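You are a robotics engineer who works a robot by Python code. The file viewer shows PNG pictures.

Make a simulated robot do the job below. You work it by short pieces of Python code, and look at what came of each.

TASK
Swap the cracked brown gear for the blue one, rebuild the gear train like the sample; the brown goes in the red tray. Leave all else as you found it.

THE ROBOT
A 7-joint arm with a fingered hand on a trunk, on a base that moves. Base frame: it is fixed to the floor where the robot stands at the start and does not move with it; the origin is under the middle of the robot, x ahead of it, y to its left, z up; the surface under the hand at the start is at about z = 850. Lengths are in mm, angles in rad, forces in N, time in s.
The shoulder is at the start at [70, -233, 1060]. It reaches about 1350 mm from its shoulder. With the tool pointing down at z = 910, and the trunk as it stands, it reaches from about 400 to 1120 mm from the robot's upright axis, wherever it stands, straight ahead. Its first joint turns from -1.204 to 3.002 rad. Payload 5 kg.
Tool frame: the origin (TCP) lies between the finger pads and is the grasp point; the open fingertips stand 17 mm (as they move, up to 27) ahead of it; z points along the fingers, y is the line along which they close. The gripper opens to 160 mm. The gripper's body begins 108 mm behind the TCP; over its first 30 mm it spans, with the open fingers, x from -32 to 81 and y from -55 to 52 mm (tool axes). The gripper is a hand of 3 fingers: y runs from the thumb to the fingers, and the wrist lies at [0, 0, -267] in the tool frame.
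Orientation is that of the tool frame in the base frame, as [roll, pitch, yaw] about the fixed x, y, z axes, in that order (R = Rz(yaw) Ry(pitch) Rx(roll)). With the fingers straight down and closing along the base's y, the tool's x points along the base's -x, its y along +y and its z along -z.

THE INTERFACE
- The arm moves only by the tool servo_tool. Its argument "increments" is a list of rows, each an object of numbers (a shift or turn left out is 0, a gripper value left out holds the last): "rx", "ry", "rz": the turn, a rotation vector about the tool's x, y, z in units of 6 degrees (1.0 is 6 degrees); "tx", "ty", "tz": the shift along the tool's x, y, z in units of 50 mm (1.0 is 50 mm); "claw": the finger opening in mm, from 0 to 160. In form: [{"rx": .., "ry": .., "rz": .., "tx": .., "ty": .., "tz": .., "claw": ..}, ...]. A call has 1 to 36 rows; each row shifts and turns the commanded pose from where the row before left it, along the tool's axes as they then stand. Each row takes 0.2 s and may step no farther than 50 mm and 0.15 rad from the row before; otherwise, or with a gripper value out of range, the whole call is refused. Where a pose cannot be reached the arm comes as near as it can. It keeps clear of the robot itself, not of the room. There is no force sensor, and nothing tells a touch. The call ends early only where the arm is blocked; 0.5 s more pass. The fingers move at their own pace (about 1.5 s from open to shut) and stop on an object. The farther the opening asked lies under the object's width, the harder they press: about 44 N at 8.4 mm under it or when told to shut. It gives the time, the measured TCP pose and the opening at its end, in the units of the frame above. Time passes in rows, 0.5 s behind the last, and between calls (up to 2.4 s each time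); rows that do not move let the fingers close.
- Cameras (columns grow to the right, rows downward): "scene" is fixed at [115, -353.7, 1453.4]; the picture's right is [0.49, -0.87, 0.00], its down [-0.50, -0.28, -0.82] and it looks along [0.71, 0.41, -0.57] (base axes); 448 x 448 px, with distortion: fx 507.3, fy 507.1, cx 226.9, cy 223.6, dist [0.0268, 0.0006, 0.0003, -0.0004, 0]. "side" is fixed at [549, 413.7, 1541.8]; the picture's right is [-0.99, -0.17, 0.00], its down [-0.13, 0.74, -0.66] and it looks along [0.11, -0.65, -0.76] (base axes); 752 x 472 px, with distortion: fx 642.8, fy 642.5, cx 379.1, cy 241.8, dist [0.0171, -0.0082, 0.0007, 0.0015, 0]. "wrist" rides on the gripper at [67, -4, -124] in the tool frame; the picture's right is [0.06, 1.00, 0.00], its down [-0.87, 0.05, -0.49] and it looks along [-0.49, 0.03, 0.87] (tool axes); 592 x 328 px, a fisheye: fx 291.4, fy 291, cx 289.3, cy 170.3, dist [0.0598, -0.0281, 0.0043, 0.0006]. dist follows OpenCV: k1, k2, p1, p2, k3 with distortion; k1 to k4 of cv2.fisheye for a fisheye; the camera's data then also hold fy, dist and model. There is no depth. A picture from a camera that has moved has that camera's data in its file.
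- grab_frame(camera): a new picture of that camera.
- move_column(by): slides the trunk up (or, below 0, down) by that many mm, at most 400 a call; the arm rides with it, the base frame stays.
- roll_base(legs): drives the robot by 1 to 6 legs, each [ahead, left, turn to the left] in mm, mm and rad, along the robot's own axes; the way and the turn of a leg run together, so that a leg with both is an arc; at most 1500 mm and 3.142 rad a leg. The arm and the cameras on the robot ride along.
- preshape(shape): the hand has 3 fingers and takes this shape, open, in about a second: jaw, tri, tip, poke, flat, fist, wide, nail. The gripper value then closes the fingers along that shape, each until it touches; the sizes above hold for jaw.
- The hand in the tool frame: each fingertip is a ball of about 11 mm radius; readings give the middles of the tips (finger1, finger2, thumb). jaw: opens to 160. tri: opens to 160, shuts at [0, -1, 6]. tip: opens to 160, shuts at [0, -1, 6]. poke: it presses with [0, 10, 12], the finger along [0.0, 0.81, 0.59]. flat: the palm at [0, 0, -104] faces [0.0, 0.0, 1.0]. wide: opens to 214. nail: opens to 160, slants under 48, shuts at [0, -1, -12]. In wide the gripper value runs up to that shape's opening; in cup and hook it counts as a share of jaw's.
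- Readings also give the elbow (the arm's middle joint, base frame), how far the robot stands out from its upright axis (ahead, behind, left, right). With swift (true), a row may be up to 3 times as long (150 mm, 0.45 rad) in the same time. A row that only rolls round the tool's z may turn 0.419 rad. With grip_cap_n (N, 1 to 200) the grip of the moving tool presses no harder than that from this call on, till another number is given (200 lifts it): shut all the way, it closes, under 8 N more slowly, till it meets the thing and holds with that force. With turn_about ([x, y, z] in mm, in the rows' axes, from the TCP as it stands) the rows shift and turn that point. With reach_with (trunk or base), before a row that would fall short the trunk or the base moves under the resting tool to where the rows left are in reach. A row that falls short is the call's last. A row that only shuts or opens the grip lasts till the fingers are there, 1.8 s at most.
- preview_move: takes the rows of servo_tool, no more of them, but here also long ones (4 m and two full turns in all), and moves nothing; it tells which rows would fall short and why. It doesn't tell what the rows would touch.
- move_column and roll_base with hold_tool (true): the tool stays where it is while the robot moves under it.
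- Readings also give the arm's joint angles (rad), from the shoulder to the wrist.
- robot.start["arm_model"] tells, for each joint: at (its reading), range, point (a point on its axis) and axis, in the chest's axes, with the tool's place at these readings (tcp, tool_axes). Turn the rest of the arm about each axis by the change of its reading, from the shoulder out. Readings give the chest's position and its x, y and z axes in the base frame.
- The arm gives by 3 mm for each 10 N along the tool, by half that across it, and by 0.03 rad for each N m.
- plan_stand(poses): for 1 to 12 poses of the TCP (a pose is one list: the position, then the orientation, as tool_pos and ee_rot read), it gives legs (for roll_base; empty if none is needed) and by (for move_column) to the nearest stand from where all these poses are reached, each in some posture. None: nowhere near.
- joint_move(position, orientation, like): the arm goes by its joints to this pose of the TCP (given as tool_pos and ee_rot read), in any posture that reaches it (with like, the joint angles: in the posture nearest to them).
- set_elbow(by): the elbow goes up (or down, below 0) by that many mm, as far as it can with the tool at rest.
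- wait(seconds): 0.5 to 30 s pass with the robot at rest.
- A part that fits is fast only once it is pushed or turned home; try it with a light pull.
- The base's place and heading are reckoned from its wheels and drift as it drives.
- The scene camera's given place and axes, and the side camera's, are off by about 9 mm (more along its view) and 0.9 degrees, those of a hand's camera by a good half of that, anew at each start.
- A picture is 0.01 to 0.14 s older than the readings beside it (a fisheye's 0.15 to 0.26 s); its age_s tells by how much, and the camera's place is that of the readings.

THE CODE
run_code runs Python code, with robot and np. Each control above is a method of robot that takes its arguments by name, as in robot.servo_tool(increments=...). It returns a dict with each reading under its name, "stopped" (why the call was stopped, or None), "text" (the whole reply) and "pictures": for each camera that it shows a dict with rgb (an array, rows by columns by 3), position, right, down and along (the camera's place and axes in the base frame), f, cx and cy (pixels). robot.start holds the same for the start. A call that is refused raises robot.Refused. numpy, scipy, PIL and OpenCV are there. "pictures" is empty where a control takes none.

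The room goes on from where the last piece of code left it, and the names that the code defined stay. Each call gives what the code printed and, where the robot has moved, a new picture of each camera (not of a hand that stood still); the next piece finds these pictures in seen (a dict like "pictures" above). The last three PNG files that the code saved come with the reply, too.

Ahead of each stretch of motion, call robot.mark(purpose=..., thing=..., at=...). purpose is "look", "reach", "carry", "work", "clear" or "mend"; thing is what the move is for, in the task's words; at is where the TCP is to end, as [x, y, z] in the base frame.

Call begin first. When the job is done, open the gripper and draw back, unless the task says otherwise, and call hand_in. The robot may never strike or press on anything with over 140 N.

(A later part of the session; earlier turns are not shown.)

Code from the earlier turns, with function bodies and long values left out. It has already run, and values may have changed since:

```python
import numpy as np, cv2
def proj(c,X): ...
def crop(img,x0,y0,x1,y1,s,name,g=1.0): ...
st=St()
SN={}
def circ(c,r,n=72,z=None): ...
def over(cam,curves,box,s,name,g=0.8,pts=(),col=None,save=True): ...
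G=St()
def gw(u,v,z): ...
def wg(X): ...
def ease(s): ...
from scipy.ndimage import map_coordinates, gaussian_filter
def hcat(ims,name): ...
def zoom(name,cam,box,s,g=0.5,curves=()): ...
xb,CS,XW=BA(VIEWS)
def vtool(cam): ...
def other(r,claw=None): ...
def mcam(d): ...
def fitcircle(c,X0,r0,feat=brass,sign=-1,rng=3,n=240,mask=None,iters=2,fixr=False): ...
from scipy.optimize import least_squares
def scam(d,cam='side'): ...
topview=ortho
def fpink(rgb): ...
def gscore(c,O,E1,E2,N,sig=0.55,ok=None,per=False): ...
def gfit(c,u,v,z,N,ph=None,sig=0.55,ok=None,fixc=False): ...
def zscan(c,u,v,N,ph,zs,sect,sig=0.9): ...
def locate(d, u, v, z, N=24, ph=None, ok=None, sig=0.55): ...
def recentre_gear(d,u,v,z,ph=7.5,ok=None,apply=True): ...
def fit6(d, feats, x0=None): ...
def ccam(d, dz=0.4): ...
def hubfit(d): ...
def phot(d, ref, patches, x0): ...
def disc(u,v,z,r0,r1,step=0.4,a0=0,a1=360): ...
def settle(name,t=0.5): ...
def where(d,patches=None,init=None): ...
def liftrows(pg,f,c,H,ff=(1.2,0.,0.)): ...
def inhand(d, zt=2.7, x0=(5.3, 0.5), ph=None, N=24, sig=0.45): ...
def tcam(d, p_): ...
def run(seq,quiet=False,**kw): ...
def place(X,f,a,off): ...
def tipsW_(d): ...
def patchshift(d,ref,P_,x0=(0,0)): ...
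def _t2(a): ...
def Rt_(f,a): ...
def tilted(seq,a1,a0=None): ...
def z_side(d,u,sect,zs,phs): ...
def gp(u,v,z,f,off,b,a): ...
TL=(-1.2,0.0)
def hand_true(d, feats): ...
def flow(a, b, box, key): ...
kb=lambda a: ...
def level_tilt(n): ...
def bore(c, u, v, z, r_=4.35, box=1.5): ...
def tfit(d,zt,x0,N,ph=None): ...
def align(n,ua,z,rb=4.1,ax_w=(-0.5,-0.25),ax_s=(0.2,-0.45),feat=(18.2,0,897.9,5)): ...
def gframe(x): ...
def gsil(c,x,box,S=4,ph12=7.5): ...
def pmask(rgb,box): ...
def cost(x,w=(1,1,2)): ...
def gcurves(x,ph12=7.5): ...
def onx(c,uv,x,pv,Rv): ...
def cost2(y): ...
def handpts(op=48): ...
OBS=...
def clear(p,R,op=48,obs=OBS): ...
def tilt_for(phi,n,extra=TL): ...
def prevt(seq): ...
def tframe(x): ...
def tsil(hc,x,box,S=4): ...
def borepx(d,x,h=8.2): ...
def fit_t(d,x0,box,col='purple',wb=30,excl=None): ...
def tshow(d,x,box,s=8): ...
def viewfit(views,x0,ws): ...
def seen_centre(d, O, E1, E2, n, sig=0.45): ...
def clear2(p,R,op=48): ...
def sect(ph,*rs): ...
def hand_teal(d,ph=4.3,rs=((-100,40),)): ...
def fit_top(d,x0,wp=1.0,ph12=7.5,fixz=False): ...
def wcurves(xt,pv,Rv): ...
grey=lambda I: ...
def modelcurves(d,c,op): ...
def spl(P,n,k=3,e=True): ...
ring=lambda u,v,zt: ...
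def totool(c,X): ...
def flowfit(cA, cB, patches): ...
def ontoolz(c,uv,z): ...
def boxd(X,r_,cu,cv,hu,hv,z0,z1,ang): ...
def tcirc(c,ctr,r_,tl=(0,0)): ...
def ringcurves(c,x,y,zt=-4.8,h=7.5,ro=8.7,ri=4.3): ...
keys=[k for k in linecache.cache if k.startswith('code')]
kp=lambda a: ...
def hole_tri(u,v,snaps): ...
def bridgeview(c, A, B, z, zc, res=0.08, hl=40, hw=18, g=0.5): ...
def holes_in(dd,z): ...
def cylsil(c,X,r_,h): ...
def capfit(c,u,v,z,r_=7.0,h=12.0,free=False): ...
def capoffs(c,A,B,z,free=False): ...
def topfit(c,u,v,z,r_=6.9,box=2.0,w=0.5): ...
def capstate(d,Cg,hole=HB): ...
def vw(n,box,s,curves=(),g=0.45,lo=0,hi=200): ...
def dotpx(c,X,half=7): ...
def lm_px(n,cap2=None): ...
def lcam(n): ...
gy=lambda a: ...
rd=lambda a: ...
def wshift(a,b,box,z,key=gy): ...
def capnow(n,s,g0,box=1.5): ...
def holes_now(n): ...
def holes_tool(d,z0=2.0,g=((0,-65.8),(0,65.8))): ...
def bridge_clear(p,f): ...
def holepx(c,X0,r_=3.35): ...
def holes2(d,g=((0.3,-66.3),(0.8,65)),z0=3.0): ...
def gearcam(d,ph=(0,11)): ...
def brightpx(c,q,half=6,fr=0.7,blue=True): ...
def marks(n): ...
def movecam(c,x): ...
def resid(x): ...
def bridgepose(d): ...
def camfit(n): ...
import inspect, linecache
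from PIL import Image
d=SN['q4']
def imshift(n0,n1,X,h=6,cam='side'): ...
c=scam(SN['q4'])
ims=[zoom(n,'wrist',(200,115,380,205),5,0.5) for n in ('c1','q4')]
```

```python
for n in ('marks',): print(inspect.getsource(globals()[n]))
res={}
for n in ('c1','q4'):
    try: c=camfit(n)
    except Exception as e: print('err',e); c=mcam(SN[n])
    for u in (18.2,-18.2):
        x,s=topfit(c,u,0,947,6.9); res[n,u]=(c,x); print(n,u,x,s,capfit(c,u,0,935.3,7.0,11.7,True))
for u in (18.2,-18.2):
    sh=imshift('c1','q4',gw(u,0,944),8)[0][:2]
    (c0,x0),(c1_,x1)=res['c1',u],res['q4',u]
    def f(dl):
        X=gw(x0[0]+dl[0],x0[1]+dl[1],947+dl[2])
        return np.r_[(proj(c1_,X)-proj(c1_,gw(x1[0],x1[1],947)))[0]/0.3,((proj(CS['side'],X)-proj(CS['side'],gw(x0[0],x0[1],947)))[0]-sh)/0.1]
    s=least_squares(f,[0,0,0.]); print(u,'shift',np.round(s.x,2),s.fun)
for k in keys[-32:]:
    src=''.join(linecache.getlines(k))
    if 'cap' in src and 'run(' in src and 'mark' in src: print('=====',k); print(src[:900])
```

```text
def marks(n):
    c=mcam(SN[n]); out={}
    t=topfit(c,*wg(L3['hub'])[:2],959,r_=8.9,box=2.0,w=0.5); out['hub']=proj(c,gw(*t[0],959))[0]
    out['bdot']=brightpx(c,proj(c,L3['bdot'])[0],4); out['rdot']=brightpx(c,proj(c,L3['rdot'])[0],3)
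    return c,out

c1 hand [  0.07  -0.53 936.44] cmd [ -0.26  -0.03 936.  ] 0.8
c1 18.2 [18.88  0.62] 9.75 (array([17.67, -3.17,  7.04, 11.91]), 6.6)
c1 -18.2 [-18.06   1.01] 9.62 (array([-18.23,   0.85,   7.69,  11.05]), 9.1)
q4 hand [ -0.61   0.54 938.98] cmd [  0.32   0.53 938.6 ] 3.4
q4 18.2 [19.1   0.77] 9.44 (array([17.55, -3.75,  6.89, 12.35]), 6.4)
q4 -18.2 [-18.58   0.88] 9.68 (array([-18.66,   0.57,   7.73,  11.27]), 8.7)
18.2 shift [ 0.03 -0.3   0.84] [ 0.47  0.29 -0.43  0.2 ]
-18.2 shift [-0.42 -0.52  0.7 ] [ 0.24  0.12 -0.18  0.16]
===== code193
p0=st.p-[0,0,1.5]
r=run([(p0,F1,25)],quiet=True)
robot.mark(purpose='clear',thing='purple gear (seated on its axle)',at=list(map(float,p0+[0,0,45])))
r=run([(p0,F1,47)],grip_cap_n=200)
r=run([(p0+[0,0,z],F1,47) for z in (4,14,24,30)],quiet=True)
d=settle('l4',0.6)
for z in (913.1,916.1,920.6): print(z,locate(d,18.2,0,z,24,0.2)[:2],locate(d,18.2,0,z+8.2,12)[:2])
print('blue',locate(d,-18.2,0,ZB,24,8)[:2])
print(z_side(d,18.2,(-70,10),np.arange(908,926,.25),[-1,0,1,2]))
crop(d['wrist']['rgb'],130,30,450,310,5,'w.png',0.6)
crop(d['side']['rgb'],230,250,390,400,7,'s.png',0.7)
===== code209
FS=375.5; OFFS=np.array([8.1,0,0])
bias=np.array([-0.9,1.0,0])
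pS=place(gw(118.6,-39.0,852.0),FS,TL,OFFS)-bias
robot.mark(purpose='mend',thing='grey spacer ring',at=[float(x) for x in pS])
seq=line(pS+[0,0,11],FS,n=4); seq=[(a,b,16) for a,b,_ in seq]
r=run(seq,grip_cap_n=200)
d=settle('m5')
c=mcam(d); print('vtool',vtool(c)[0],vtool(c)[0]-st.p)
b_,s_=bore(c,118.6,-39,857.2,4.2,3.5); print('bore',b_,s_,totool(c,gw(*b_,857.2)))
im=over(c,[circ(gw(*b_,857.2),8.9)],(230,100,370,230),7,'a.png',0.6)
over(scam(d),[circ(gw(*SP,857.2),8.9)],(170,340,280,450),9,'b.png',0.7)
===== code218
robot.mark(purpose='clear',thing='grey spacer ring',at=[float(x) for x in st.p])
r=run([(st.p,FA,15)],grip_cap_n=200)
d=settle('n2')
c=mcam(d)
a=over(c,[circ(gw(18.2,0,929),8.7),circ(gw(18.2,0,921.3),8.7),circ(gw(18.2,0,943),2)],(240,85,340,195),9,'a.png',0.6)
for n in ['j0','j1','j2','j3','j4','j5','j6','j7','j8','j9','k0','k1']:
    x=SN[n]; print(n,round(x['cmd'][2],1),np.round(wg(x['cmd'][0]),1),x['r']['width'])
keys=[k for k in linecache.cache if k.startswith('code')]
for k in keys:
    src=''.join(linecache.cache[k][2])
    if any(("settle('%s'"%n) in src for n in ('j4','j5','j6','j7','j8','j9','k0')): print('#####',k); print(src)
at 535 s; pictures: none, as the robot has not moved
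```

```python
keys=[k for k in linecache.cache if k.startswith('code')]
i0=keys.index('code236')
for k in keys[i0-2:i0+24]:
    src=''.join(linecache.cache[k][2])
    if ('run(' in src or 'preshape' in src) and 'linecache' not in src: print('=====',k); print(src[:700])
def handpts2(op):
    return handpts(op)
OB2={k:OBS[k] for k in ('studA','studB','crank','knob','crankarm')}
OB2['crankarm2']=(-8,35.3,8,956)
for u in (18.2,-18.2):
    ob=dict(OB2); ob['othercap']=(-u,0,7,948)
    for f in range(240,445,10):
        p=place(gw(u,0,947.8),f,TL,(8.1,0,-3.5))
        o1=clear(p,Rt_(f,TL),17,ob); o0=clear(p,Rt_(f,TL),6,ob)
        k=min(o1,key=o1.get); k0=min(o0,key=o0.get)
        print(u,f,k,round(o1[k],1),k0,round(o0[k0],1))
```

```text
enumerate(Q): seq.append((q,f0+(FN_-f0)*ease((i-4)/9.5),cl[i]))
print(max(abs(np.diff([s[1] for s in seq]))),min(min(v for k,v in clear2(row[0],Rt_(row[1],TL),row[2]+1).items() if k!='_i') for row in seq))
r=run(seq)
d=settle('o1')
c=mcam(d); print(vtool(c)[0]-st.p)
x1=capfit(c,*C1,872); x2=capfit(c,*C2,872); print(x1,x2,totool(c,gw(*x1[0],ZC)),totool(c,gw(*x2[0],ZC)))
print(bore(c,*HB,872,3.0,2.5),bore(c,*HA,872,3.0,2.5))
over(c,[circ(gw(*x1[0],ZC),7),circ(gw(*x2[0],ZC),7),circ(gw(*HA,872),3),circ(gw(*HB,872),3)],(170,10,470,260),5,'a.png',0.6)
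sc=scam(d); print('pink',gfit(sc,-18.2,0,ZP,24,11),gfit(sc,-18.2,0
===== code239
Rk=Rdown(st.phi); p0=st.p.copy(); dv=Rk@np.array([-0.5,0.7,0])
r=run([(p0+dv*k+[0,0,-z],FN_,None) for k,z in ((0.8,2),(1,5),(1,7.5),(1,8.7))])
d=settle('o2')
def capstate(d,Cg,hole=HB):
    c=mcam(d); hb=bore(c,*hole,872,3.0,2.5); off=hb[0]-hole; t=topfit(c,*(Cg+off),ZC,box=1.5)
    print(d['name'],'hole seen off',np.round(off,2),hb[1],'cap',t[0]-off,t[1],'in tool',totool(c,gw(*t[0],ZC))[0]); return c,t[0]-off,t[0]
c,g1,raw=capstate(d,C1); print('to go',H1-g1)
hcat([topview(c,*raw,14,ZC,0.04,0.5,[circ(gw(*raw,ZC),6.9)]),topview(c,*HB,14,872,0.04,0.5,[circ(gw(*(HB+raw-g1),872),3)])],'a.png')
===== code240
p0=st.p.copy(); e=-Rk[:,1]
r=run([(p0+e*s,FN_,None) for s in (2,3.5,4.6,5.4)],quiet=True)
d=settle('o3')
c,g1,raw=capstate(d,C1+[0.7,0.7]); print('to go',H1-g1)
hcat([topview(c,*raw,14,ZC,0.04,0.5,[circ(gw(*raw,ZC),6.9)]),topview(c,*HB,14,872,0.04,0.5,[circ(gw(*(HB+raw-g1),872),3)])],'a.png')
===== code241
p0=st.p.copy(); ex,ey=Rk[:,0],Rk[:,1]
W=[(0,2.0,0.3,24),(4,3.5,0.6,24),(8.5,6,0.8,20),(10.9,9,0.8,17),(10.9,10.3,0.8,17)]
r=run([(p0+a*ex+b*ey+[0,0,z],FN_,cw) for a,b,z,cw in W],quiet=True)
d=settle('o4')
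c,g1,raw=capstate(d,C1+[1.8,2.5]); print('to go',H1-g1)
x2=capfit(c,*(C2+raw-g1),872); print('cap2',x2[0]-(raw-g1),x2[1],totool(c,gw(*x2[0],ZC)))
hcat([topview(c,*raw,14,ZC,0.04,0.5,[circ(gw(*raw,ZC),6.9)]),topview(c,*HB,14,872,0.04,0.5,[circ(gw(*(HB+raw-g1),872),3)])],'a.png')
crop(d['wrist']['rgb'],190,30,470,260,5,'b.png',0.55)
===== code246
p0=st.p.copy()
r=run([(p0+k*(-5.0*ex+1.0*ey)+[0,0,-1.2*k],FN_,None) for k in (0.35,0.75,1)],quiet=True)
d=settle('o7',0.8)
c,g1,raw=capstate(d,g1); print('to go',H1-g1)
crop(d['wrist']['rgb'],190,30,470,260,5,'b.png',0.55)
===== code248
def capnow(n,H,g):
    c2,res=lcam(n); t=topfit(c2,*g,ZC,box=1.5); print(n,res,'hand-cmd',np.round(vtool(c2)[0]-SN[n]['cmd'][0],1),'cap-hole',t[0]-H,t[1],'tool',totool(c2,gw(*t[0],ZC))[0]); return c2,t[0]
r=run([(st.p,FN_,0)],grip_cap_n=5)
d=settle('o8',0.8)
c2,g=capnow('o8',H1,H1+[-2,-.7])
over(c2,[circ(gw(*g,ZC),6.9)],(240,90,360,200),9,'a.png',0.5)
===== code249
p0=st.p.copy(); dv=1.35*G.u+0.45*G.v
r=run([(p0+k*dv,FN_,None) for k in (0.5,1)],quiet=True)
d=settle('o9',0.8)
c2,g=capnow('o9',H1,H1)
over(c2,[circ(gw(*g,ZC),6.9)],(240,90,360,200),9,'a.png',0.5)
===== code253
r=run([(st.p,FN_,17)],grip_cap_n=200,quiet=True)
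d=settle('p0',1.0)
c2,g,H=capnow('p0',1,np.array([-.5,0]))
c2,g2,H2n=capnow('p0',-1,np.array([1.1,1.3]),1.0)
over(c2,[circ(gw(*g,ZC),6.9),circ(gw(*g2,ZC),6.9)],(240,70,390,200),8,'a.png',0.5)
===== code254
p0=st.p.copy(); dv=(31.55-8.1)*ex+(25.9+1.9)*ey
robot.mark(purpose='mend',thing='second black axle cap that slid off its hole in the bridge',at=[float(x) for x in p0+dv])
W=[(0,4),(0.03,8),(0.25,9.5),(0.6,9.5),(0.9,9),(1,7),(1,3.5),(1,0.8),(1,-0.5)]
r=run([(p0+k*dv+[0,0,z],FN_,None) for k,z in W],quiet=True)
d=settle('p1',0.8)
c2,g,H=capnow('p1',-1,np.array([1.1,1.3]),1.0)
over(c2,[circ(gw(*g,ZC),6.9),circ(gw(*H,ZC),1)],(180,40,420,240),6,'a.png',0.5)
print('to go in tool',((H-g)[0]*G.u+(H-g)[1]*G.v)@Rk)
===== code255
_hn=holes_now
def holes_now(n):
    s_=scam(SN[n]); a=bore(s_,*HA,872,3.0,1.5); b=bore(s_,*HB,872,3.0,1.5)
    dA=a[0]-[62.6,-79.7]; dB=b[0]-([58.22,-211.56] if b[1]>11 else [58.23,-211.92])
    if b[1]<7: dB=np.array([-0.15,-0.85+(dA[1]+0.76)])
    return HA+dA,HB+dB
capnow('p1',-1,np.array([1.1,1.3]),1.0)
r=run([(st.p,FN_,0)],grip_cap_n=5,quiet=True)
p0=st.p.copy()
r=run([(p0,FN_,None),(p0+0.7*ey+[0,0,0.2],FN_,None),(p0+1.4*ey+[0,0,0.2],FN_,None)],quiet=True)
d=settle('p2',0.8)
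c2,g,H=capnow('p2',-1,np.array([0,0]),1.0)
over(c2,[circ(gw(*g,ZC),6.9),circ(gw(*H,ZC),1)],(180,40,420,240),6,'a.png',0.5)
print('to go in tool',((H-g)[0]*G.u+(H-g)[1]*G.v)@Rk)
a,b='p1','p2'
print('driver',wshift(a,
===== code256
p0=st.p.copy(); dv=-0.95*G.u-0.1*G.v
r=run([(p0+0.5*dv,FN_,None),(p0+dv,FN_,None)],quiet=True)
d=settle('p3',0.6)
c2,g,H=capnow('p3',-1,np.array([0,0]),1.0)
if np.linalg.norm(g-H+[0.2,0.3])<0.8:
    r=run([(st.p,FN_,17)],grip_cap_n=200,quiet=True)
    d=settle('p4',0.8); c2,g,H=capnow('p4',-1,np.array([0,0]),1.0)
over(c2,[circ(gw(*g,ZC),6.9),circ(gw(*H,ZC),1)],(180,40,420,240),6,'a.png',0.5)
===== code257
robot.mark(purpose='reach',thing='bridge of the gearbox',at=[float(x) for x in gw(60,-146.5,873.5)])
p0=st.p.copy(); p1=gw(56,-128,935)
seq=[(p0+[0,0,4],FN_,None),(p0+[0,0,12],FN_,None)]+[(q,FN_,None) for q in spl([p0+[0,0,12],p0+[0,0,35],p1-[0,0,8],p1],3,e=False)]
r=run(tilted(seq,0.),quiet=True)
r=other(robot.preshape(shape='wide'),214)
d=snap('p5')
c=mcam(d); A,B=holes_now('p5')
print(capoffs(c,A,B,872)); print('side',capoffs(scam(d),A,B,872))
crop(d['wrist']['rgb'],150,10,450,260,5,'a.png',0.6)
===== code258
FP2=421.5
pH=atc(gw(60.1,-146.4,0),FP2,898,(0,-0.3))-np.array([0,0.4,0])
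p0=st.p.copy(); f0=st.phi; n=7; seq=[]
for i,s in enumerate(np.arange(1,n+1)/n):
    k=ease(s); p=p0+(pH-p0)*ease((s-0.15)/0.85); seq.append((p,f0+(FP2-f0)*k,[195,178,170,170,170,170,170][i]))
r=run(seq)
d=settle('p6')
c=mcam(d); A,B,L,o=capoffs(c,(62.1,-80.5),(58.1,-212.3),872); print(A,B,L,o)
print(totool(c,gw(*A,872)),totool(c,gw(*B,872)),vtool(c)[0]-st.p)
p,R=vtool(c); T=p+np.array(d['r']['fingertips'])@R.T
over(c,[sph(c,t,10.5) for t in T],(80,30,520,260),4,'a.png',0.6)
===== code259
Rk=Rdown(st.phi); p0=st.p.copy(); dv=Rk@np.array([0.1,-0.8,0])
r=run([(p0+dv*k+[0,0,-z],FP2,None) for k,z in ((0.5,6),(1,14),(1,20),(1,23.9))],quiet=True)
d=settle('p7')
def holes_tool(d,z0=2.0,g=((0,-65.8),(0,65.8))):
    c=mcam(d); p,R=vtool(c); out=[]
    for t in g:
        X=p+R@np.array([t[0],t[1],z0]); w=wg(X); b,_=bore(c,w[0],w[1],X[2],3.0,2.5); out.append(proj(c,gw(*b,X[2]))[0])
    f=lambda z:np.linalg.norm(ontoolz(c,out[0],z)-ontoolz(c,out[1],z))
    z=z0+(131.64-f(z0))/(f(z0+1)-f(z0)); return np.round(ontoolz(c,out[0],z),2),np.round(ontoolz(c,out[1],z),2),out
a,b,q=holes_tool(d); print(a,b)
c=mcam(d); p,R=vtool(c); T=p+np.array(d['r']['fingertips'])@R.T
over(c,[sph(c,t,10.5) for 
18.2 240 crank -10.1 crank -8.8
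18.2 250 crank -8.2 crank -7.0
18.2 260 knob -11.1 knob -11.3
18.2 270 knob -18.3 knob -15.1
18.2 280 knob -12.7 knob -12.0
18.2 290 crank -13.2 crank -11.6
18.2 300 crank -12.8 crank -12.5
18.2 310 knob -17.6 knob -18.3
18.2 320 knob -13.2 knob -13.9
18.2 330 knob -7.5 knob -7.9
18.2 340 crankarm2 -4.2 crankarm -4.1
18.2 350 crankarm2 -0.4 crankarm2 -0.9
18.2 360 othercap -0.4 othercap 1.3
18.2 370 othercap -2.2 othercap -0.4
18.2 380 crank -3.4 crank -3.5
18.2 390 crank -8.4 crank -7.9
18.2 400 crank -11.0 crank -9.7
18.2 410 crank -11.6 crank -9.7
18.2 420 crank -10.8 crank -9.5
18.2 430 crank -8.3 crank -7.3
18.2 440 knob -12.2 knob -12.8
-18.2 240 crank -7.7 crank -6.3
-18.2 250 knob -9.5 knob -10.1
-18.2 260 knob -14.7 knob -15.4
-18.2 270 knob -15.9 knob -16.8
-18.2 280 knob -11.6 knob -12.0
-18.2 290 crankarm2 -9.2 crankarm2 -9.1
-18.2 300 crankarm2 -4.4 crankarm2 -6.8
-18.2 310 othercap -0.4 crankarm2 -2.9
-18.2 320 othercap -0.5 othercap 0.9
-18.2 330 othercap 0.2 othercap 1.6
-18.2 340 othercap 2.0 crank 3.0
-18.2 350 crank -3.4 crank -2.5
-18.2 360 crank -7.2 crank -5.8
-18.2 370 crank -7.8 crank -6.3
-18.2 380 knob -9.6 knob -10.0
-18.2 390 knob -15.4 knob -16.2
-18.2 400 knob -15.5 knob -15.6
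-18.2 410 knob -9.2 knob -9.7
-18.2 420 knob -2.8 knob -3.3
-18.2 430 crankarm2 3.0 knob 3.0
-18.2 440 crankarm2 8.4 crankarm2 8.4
at 535 s; pictures: none, as the robot has not moved
```

```python
cw0,cw1=res['c1',18.2][0],res['q4',18.2][0]
def prof(c,us,z,vs):
    I=c['rgb'].astype(float).sum(2); out=[]
    for u in us:
        q=proj(c,np.array([gw(u,v,z) for v in vs])); out.append(map_coordinates(I,[q[:,1],q[:,0]],order=3))
    return np.mean(out,0)
def pshift(c0,c1,us,z,v0,v1):
    vs=np.arange(v0,v1,0.1); a=prof(c0,us,z,vs)
    f=lambda x:prof(c1,us,z,vs+x[0])*x[1]+x[2]-a
    s=least_squares(f,[0,1,0.],diff_step=1e-2,x_scale=[1,1,50]); 
    best=min(((np.linalg.lstsq(np.stack([prof(c1,us,z,vs+k),np.ones(len(vs))],1),a,rcond=None)[1][0],k) for k in np.arange(-2.5,2.5,0.05)))
    return round(best[1],2),round(np.sqrt(best[0]/len(vs)),1)
s0_,s1_=scam(SN['c1']),scam(SN['q4'])
def slope(c,X): d_=X-c['position']; return (d_@G.v)/-d_[2]
for us in (np.arange(30,46,2),np.arange(-6,7,2),np.arange(-50,-30,2)):
    X=gw(us.mean(),0,939.6)
    a=pshift(s0_,s1_,us,939.6,-16,-6); b=pshift(cw0,cw1,us,939.6,7,15); b2=pshift(cw0,cw1,us,939.6,-13,-8)
    ks,kw=slope(s0_,gw(us.mean(),-12,939.6)),slope(cw0,gw(us.mean(),11,939.6))
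    dv,dz=np.linalg.solve([[1,ks],[1,kw]],[a[0],b[0]])
    print(us.mean(),'side far edge',a,'wrist',b,b2,'slopes',round(ks,2),round(kw,2),'dv,dz',round(dv,2),round(dz,2))
print('end B',imshift('c1','q4',gw(-70,8,935),5),'stud B',imshift('c1','q4',gw(-65.8,0,947),3))
ims=[zoom(n,'side',(318,250,362,295),14,0.7) for n in ('c1','q4')]
hcat(ims,'a.png')
c=scam(SN['q4'])
hcat([topview(c,-118,43,22,862.5,0.06,0.7,[circ(gw(-116.4,44.2,862.5),12.7),circ(gw(-120.6,41.5,862.5),12.7)]),topview(c,125,21,22,862.5,0.06,0.7,[circ(gw(125.9,22.6,862.5),12.7),circ(gw(124.5,20,862.5),12.7)])],'b.png')
for n in ['q0','q1','q2','q3','q4','c1','c2','c3']:
    x=SN[n]; print(n,np.round(wg(x['cmd'][0]),2),np.round(wg(np.array(x['r']['tool_pos'])),2),x['r']['width'])
```

```text
37.0 side far edge (np.float64(0.45), np.float64(10.6)) wrist (np.float64(0.15), np.float64(28.0)) (np.float64(0.1), np.float64(8.8)) slopes -0.55 0.66 dv,dz 0.31 -0.25
0.0 side far edge (np.float64(-0.05), np.float64(6.3)) wrist (np.float64(-0.15), np.float64(33.8)) (np.float64(-0.2), np.float64(8.7)) slopes -0.55 0.66 dv,dz -0.1 -0.08
-41.0 side far edge (np.float64(-0.5), np.float64(2.0)) wrist (np.float64(-0.45), np.float64(51.8)) (np.float64(-0.6), np.float64(6.8)) slopes -0.55 0.66 dv,dz -0.48 0.04
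end B (array([-0.58,  0.18,  0.66, 48.99]), np.float64(7.3)) stud B (array([-0.04,  0.02,  1.  ,  0.37]), np.float64(3.1))
q0 [ -0.61  -0.05 963.  ] [ -3.94   1.22 962.5 ] 154.9
q1 [  0.41   0.35 959.7 ] [ -2.74   1.05 958.9 ] 154.9
q2 [  0.32   0.53 954.7 ] [ -2.38   1.9  955.3 ] 156.3
q3 [  0.32   0.53 944.5 ] [ -2.6   1.9 945.1] 156.2
q4 [  0.32   0.53 938.6 ] [ -3.36   1.18 939.4 ] 156.2
c1 [ -0.26  -0.03 936.  ] [  0.08   0.57 935.3 ] 158.1
c2 [ -0.26  -0.03 936.  ] [ -0.89  -0.82 935.6 ] 156.7
c3 [ -0.26  -0.03 945.  ] [ -0.41   0.66 945.5 ] 156.5
at 535 s; pictures: a.png, b.png
```

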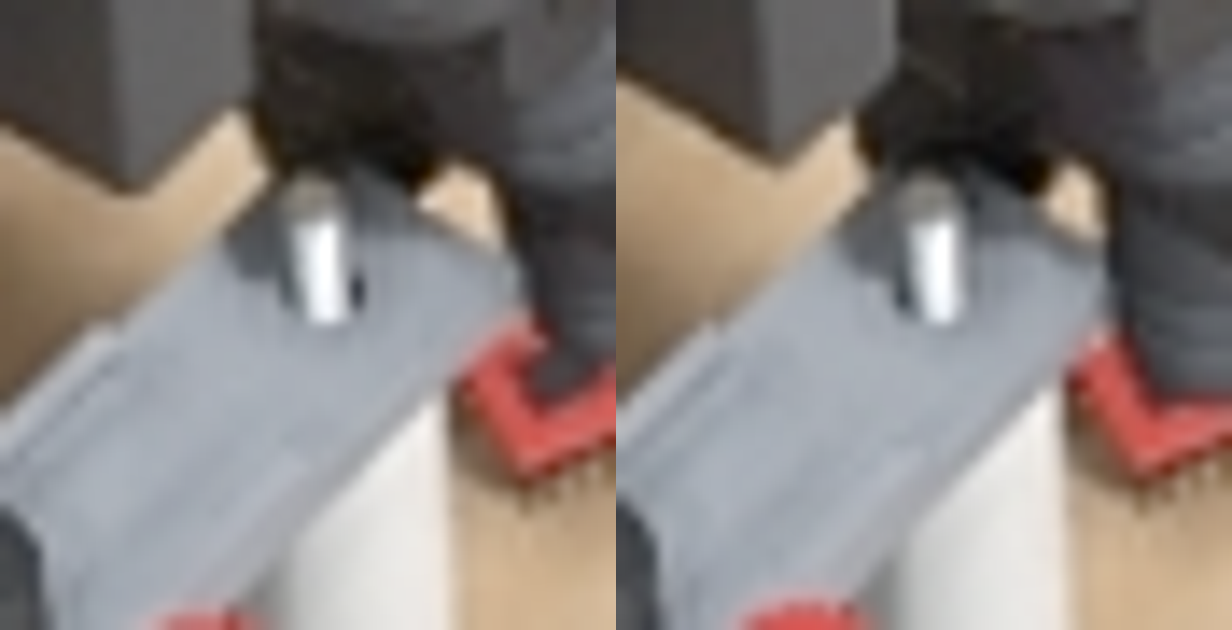

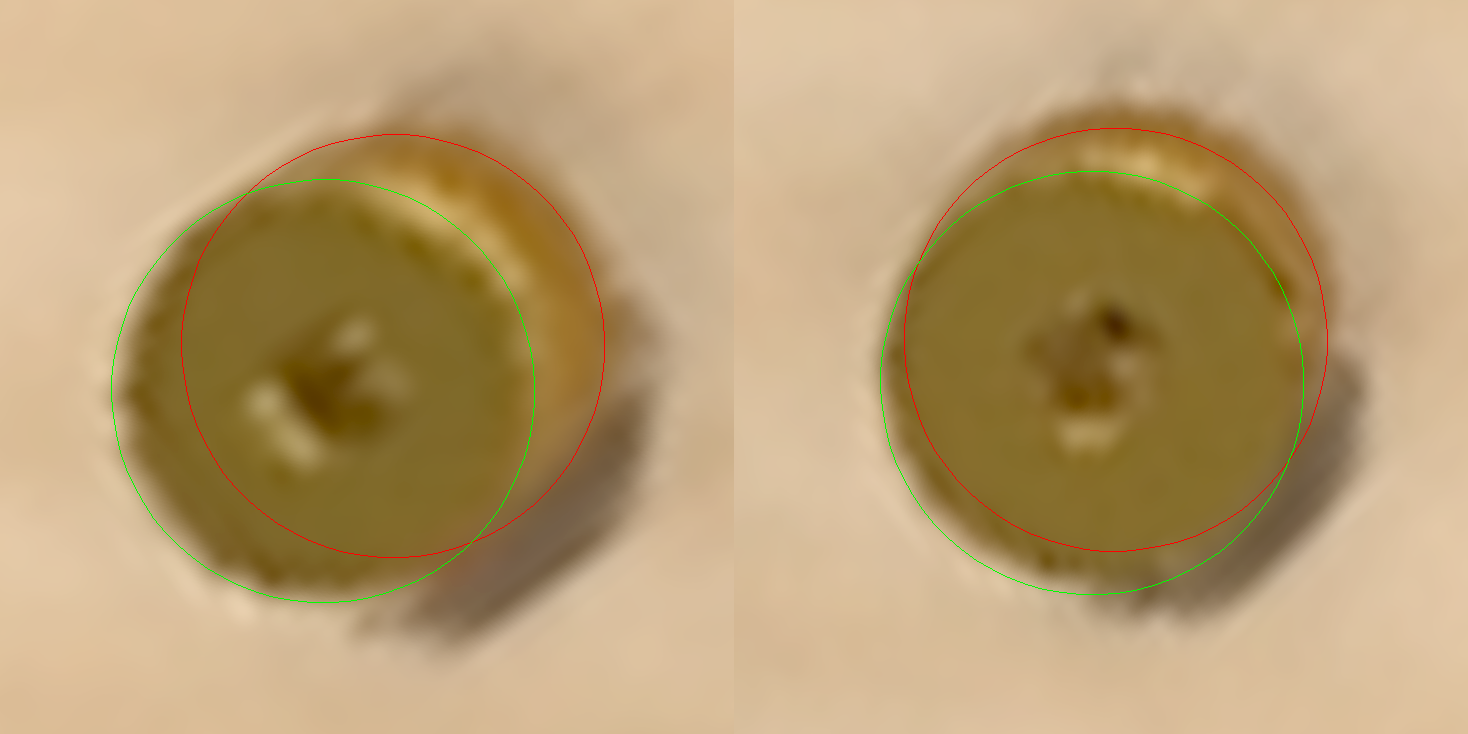

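```python
for u in (18.2,-18.2):
    ob=dict(OB2); ob['othercap']=(-u,0,7,947.8)
    for f in range(310,365,5):
        p=place(gw(u,0,947.8),f,TL,(-8.1,0,-3.0))
        o1=clear(p,Rt_(f,TL),17,ob); o0=clear(p,Rt_(f,TL),6,ob)
        print(u,f,{k:(round(o1[k],1),round(o0[k],1)) for k in o1 if o1[k]<9})
for n in ('o7','o8','o9','p1','p2','m6','m7'):
    x=SN[n]; print(n,x['cmd'][2:],x['r']['width'],x['r']['fingertips'])
hcat([zoom(n,'wrist',(240,90,360,200),7,0.45) for n in ('p1','p2')],'a.png')
```

```text
18.2 310 {'crank': (np.float64(6.7), np.float64(6.2)), 'knob': (np.float64(-4.0), np.float64(-4.4)), 'crankarm': (np.float64(1.8), np.float64(2.0)), 'crankarm2': (np.float64(-1.7), np.float64(-0.6)), 'othercap': (np.float64(1.2), np.float64(2.7))}
18.2 315 {'crank': (np.float64(8.5), np.float64(7.6)), 'knob': (np.float64(-0.6), np.float64(-1.1)), 'crankarm': (np.float64(3.9), np.float64(3.9)), 'crankarm2': (np.float64(0.4), np.float64(1.2)), 'othercap': (np.float64(2.5), np.float64(4.1))}
18.2 320 {'knob': (np.float64(2.7), np.float64(2.2)), 'crankarm': (np.float64(5.8), np.float64(5.7)), 'crankarm2': (np.float64(2.7), np.float64(3.3)), 'othercap': (np.float64(4.3), np.float64(5.6))}
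18.2 325 {'studA': (np.float64(7.4), np.float64(8.7)), 'knob': (np.float64(5.8), np.float64(5.3)), 'crankarm': (np.float64(7.7), np.float64(7.5)), 'crankarm2': (np.float64(5.1), np.float64(5.5)), 'othercap': (np.float64(3.2), np.float64(4.6))}
18.2 330 {'studA': (np.float64(5.4), np.float64(6.8)), 'knob': (np.float64(8.7), np.float64(8.1)), 'crankarm2': (np.float64(7.5), np.float64(7.6)), 'othercap': (np.float64(2.1), np.float64(3.7))}
18.2 335 {'studA': (np.float64(4.0), np.float64(5.4)), 'othercap': (np.float64(1.3), np.float64(3.0))}
18.2 340 {'studA': (np.float64(3.1), np.float64(4.6)), 'othercap': (np.float64(0.9), np.float64(2.5))}
18.2 345 {'studA': (np.float64(2.9), np.float64(4.3)), 'othercap': (np.float64(0.7), np.float64(2.2))}
18.2 350 {'studA': (np.float64(3.2), np.float64(4.5)), 'othercap': (np.float64(0.6), np.float64(2.2))}
18.2 355 {'studA': (np.float64(4.2), np.float64(5.3)), 'othercap': (np.float64(0.8), np.float64(2.3))}
18.2 360 {'studA': (np.float64(5.6), np.float64(6.7)), 'othercap': (np.float64(1.1), np.float64(2.6))}
-18.2 310 {'studB': (np.float64(3.9), np.float64(5.4)), 'othercap': (np.float64(8.3), np.float64(9.1))}
-18.2 315 {'studB': (np.float64(5.4), np.float64(6.8)), 'othercap': (np.float64(6.3), np.float64(7.3))}
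-18.2 320 {'studB': (np.float64(7.3), np.float64(8.6)), 'othercap': (np.float64(4.5), np.float64(5.7))}
-18.2 325 {'studB': (np.float64(8.2), np.float64(9.5)), 'othercap': (np.float64(3.0), np.float64(4.3))}
-18.2 330 {'studB': (np.float64(6.5), np.float64(8.0)), 'othercap': (np.float64(1.9), np.float64(3.2))}
-18.2 335 {'studB': (np.float64(5.3), np.float64(6.8)), 'othercap': (np.float64(1.1), np.float64(2.5))}
-18.2 340 {'studB': (np.float64(4.7), np.float64(6.2)), 'othercap': (np.float64(0.5), np.float64(2.0))}
-18.2 345 {'studB': (np.float64(4.7), np.float64(6.1)), 'othercap': (np.float64(0.2), np.float64(1.6))}
-18.2 350 {'studB': (np.float64(5.1), np.float64(6.5)), 'othercap': (np.float64(0.1), np.float64(1.5))}
-18.2 355 {'studB': (np.float64(6.0), np.float64(7.4)), 'crank': (np.float64(7.7), np.float64(8.7)), 'othercap': (np.float64(0.2), np.float64(1.5))}
-18.2 360 {'studB': (np.float64(7.5), np.float64(8.7)), 'crank': (np.float64(4.1), np.float64(5.5)), 'othercap': (np.float64(0.5), np.float64(1.8))}
o7 (np.float64(382.21154693615495), 17) 17.3 [[15.6, 19.1, -12.1], [-15.0, 19.0, -12.6], [-0.4, -19.5, -12.9]]
o8 (np.float64(382.21154693615495), 0) 2.9 [[14.9, 12.7, -11.4], [-14.9, 7.8, -12.6], [-0.1, -15.5, -13.2]]
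o9 (np.float64(382.21154693615495), 0) 2.8 [[14.9, 12.7, -11.4], [-14.9, 7.8, -12.6], [-0.1, -15.5, -13.2]]
p1 (np.float64(382.21154693615495), 17) 16.5 [[14.7, 18.8, -12.5], [-15.7, 19.8, -12.2], [-0.1, -19.5, -12.9]]
p2 (np.float64(382.21154693615495), 0) 2.9 [[14.3, 13.7, -11.7], [-15.1, 8.4, -13.1], [-0.4, -14.7, -12.8]]
m6 (np.float64(375.5079407331242), 16) 15.2 [[14.9, 18.9, -11.6], [-15.3, 17.8, -11.7], [-0.9, -19.8, -12.8]]
m7 (np.float64(375.5079407331242), 0) 4.4 [[15.1, 15.0, -11.0], [-15.6, 7.4, -12.6], [0.1, -15.9, -13.0]]
at 535 s; pictures: a.png
```

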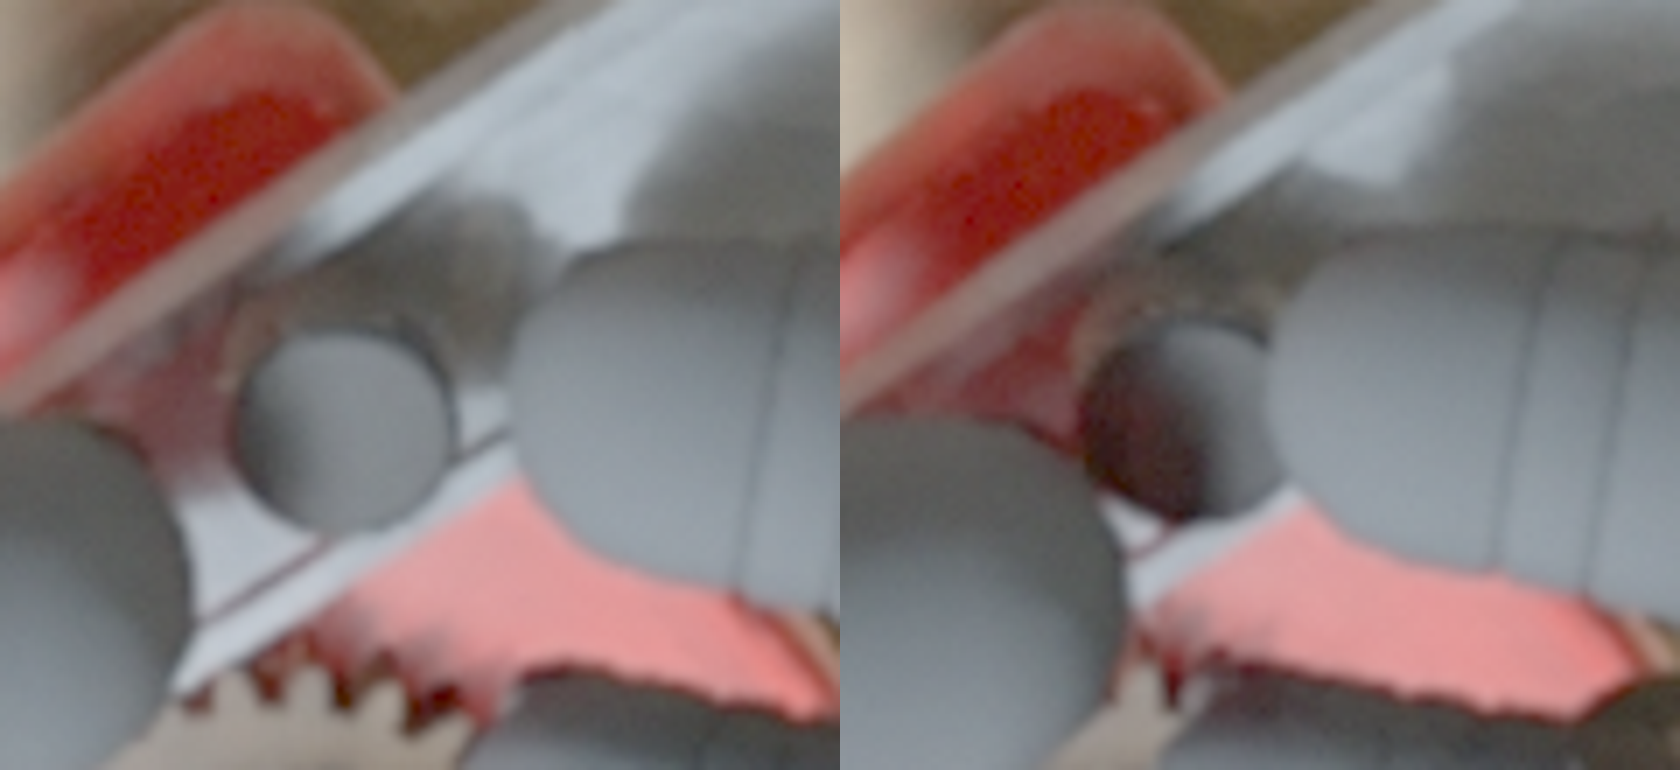

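```python
p0=st.p.copy(); f0=st.phi
robot.mark(purpose='work',thing='bridge of the gearbox (press it home on its pillars)',at=[float(x) for x in p0-[0,0,3]])
r=run([(p0-[0,0,1.5],f0-0.3,None),(p0-[0,0,3],f0-0.6,None),(p0-[0,0,3],f0-0.6,None),(p0-[0,0,0.5],f0-0.6,None)])
robot.mark(purpose='clear',thing='bridge of the gearbox',at=[float(x) for x in p0+[0,0,36]])
r=run([(st.p,st.phi,170)],grip_cap_n=200,quiet=True)
r=run([(p0+[0,0,z]-k*G.v,st.phi,None) for z,k in ((4,0),(15,0),(28,1.5),(36,4))])
d=settle('q5')
s1_=scam(d)
for us in (np.arange(30,46,2),np.arange(-6,7,2),np.arange(-50,-30,2)): print(pshift(s0_,s1_,us,939.6,-16,-6))
for u in (18.2,-18.2): print(u,imshift('c1','q5',gw(u,0,944),8))
crop(d['wrist']['rgb'],120,40,480,280,5,'a.png',0.6)
```

```text
t 536.3 stop None pos [706.1, 14.8, 939.0] d [-2.44 -2.9   0.9 ] rot err(deg) [ 0.33 -0.3   0.36] w 156.2
   tips [[14.8, 85.8, 7.2], [-15.1, 84.8, 7.1], [-0.4, -89.1, 5.9]] q [2.258, 0.297, -2.002, 1.822, -1.199, 0.574, -1.168]
t 539.1 stop None pos [711.3, 16.3, 973.3] d [-0.84  0.4  -1.3 ] rot err(deg) [ 0.08 -0.04  0.36] w 166.3
   tips [[14.8, 94.8, 3.5], [-15.4, 96.5, 4.7], [-0.5, -97.0, 3.2]] q [2.295, 0.291, -1.995, 1.784, -1.236, 0.628, -1.206]
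t 539.6 stop None pos [711.2, 16.2, 973.1] d [-0.94  0.3  -1.5 ] rot err(deg) [-0.03  0.02  0.36] w 166.3
   tips [[14.8, 94.8, 3.5], [-15.4, 96.5, 4.7], [-0.5, -97.0, 3.2]] q [2.295, 0.291, -1.995, 1.784, -1.236, 0.627, -1.206]
(np.float64(0.15), np.float64(10.7))
(np.float64(0.15), np.float64(3.7))
(np.float64(-0.15), np.float64(41.6))
18.2 (array([-0.31, -0.52,  1.01, -1.39]), np.float64(5.0))
-18.2 (array([-0.17, -0.83,  0.95,  3.4 ]), np.float64(4.5))
at 540 s; pictures: scene, wrist, side, a.png
```

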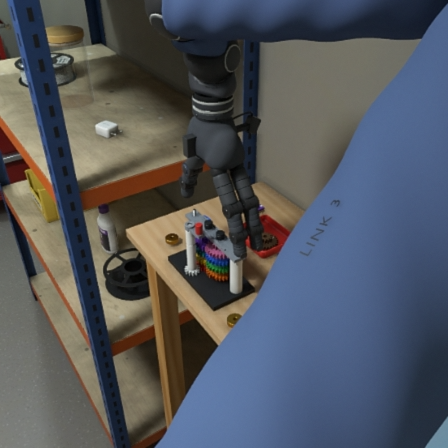

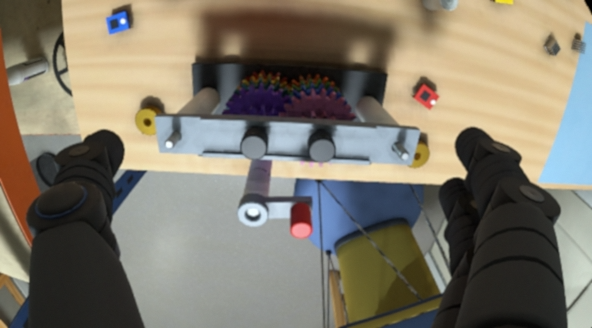

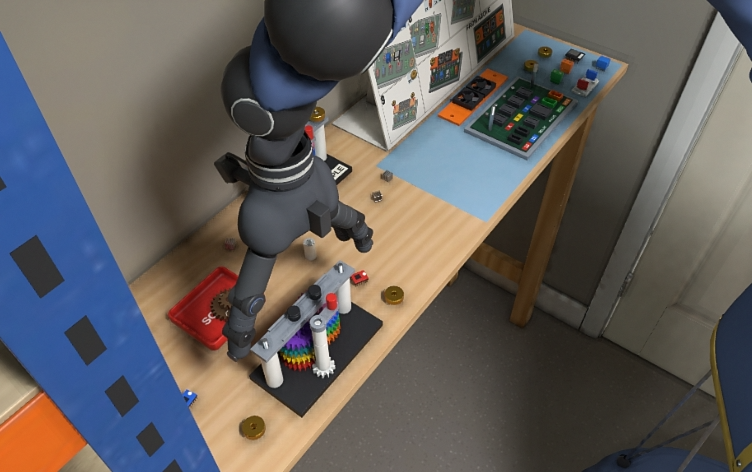

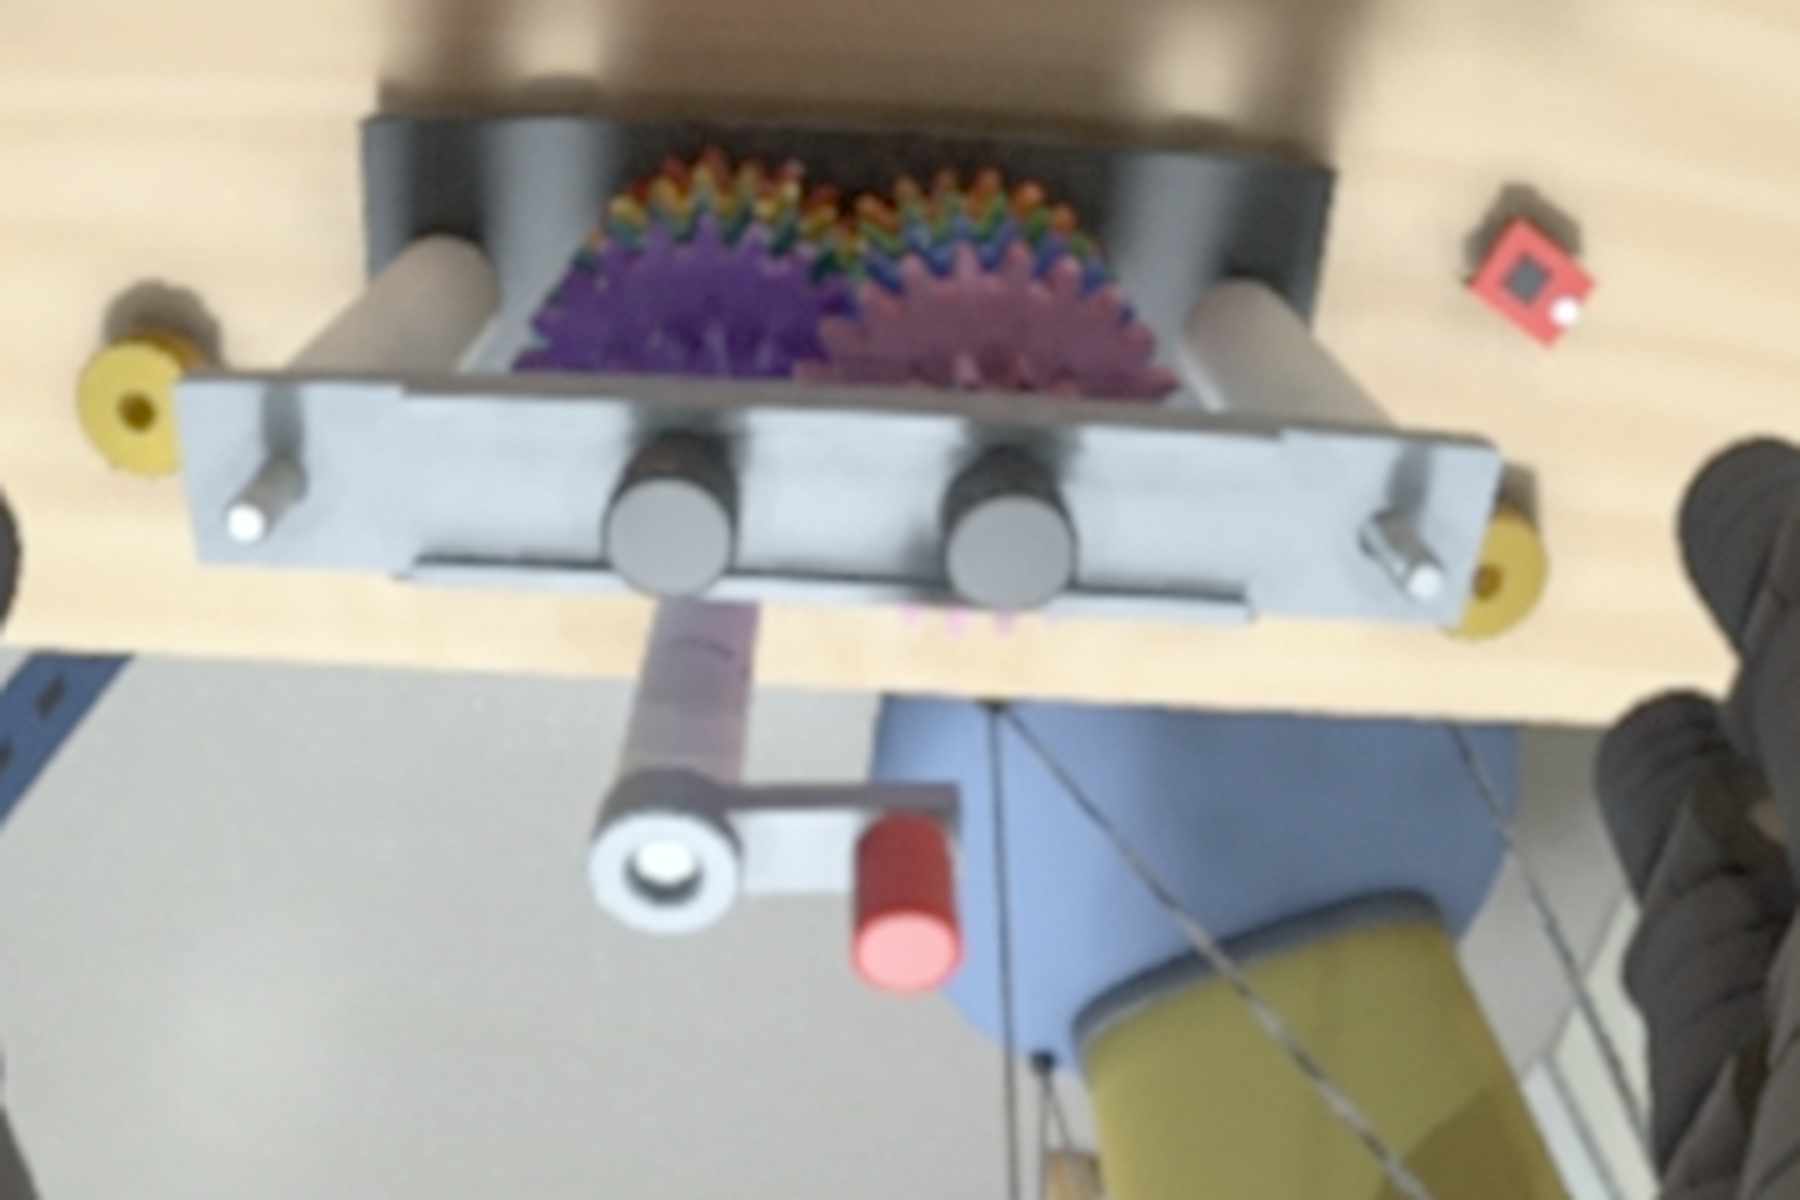

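```python
FC=323.0; OFFC=np.array([-8.1,0,-3.0])
pK1=place(gw(18.2,0,947.8),FC,TL,OFFC); pK2=place(gw(-18.2,0,947.8),FC,TL,OFFC)
robot.mark(purpose='reach',thing='first black axle cap on the bridge',at=[float(x) for x in pK1])
r=other(robot.preshape(shape='nail'),160)
p0=st.p.copy(); f0=st.phi; pe=pK1+[0,0,9]
zs=[981,986,987,987,987,986,983,976,967,959,pe[2]]; cl=[150,128,104,80,58,38,24,18,18,18,18]; n=len(zs); seq=[]
for i in range(n):
    k=ease((i+1)/8.); p=p0+(pe-p0)*k; p[2]=zs[i]; seq.append((p,f0+(FC-f0)*ease((i-3)/5.),cl[i]))
seq=tilted(seq,TL)
ob=dict(OB2,c1=(18.2,0,7,948),c2=(-18.2,0,7,948))
print([round(min(clear(s[0],Rt_(s[1],s[3]),s[2]+12,ob).values()),1) for s in seq])
r=run(seq)
d=settle('q6')
c=mcam(d); print(vtool(c)[0]-st.p)
t=topfit(c,18.2,0,947.8,6.9,3); t2=topfit(c,-18.2,0,947.8,6.9,3); print(t,t2,totool(c,gw(*t[0],947.8)))
over(c,[circ(gw(*t[0],947.8),6.9),circ(gw(*t2[0],947.8),6.9)],(170,60,470,260),6,'a.png',0.5)
```

```text
t 540.5 stop None pos [711.3, 16.2, 973.0] d [-0.84  0.3  -1.6 ] rot err(deg) [-0.03  0.02  0.36] w 159.3
   tips [[14.5, 91.4, 5.8], [-15.2, 91.1, 6.0], [0.0, -92.3, 5.2]] q [2.295, 0.291, -1.995, 1.784, -1.236, 0.627, -1.206]
[np.float64(35.3), np.float64(36.7), np.float64(36.9), np.float64(36.5), np.float64(27.3), np.float64(21.4), np.float64(17.1), np.float64(12.2), np.float64(7.1), np.float64(5.3), np.float64(5.2)]
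t 543.2 stop None pos [720.2, 27.6, 954.2] d [-3.34 -0.9   0.4 ] rot err(deg) [ 0.14 -0.04  0.08] w 24.7
   tips [[14.4, 19.5, -10.7], [-15.9, 19.9, -10.8], [0.1, -29.0, -12.7]] q [2.274, 0.25, -2.019, 1.749, -1.222, 0.628, -1.047]
t 543.7 stop None pos [722.0, 26.6, 953.7] d [-1.54 -1.9  -0.1 ] rot err(deg) [ 0.14 -0.04  0.08] w 18.6
   tips [[15.0, 17.9, -13.0], [-14.3, 18.5, -12.9], [-0.5, -21.0, -13.8]] q [2.274, 0.25, -2.019, 1.749, -1.222, 0.628, -1.049]
[-0.91 -0.86  0.61]
(array([18.04,  1.03]), 9.33) (array([-19.19,   1.35]), 4.76) [[-8.89 -1.08  6.6 ]]
at 544 s; pictures: scene, wrist, side, a.png
```

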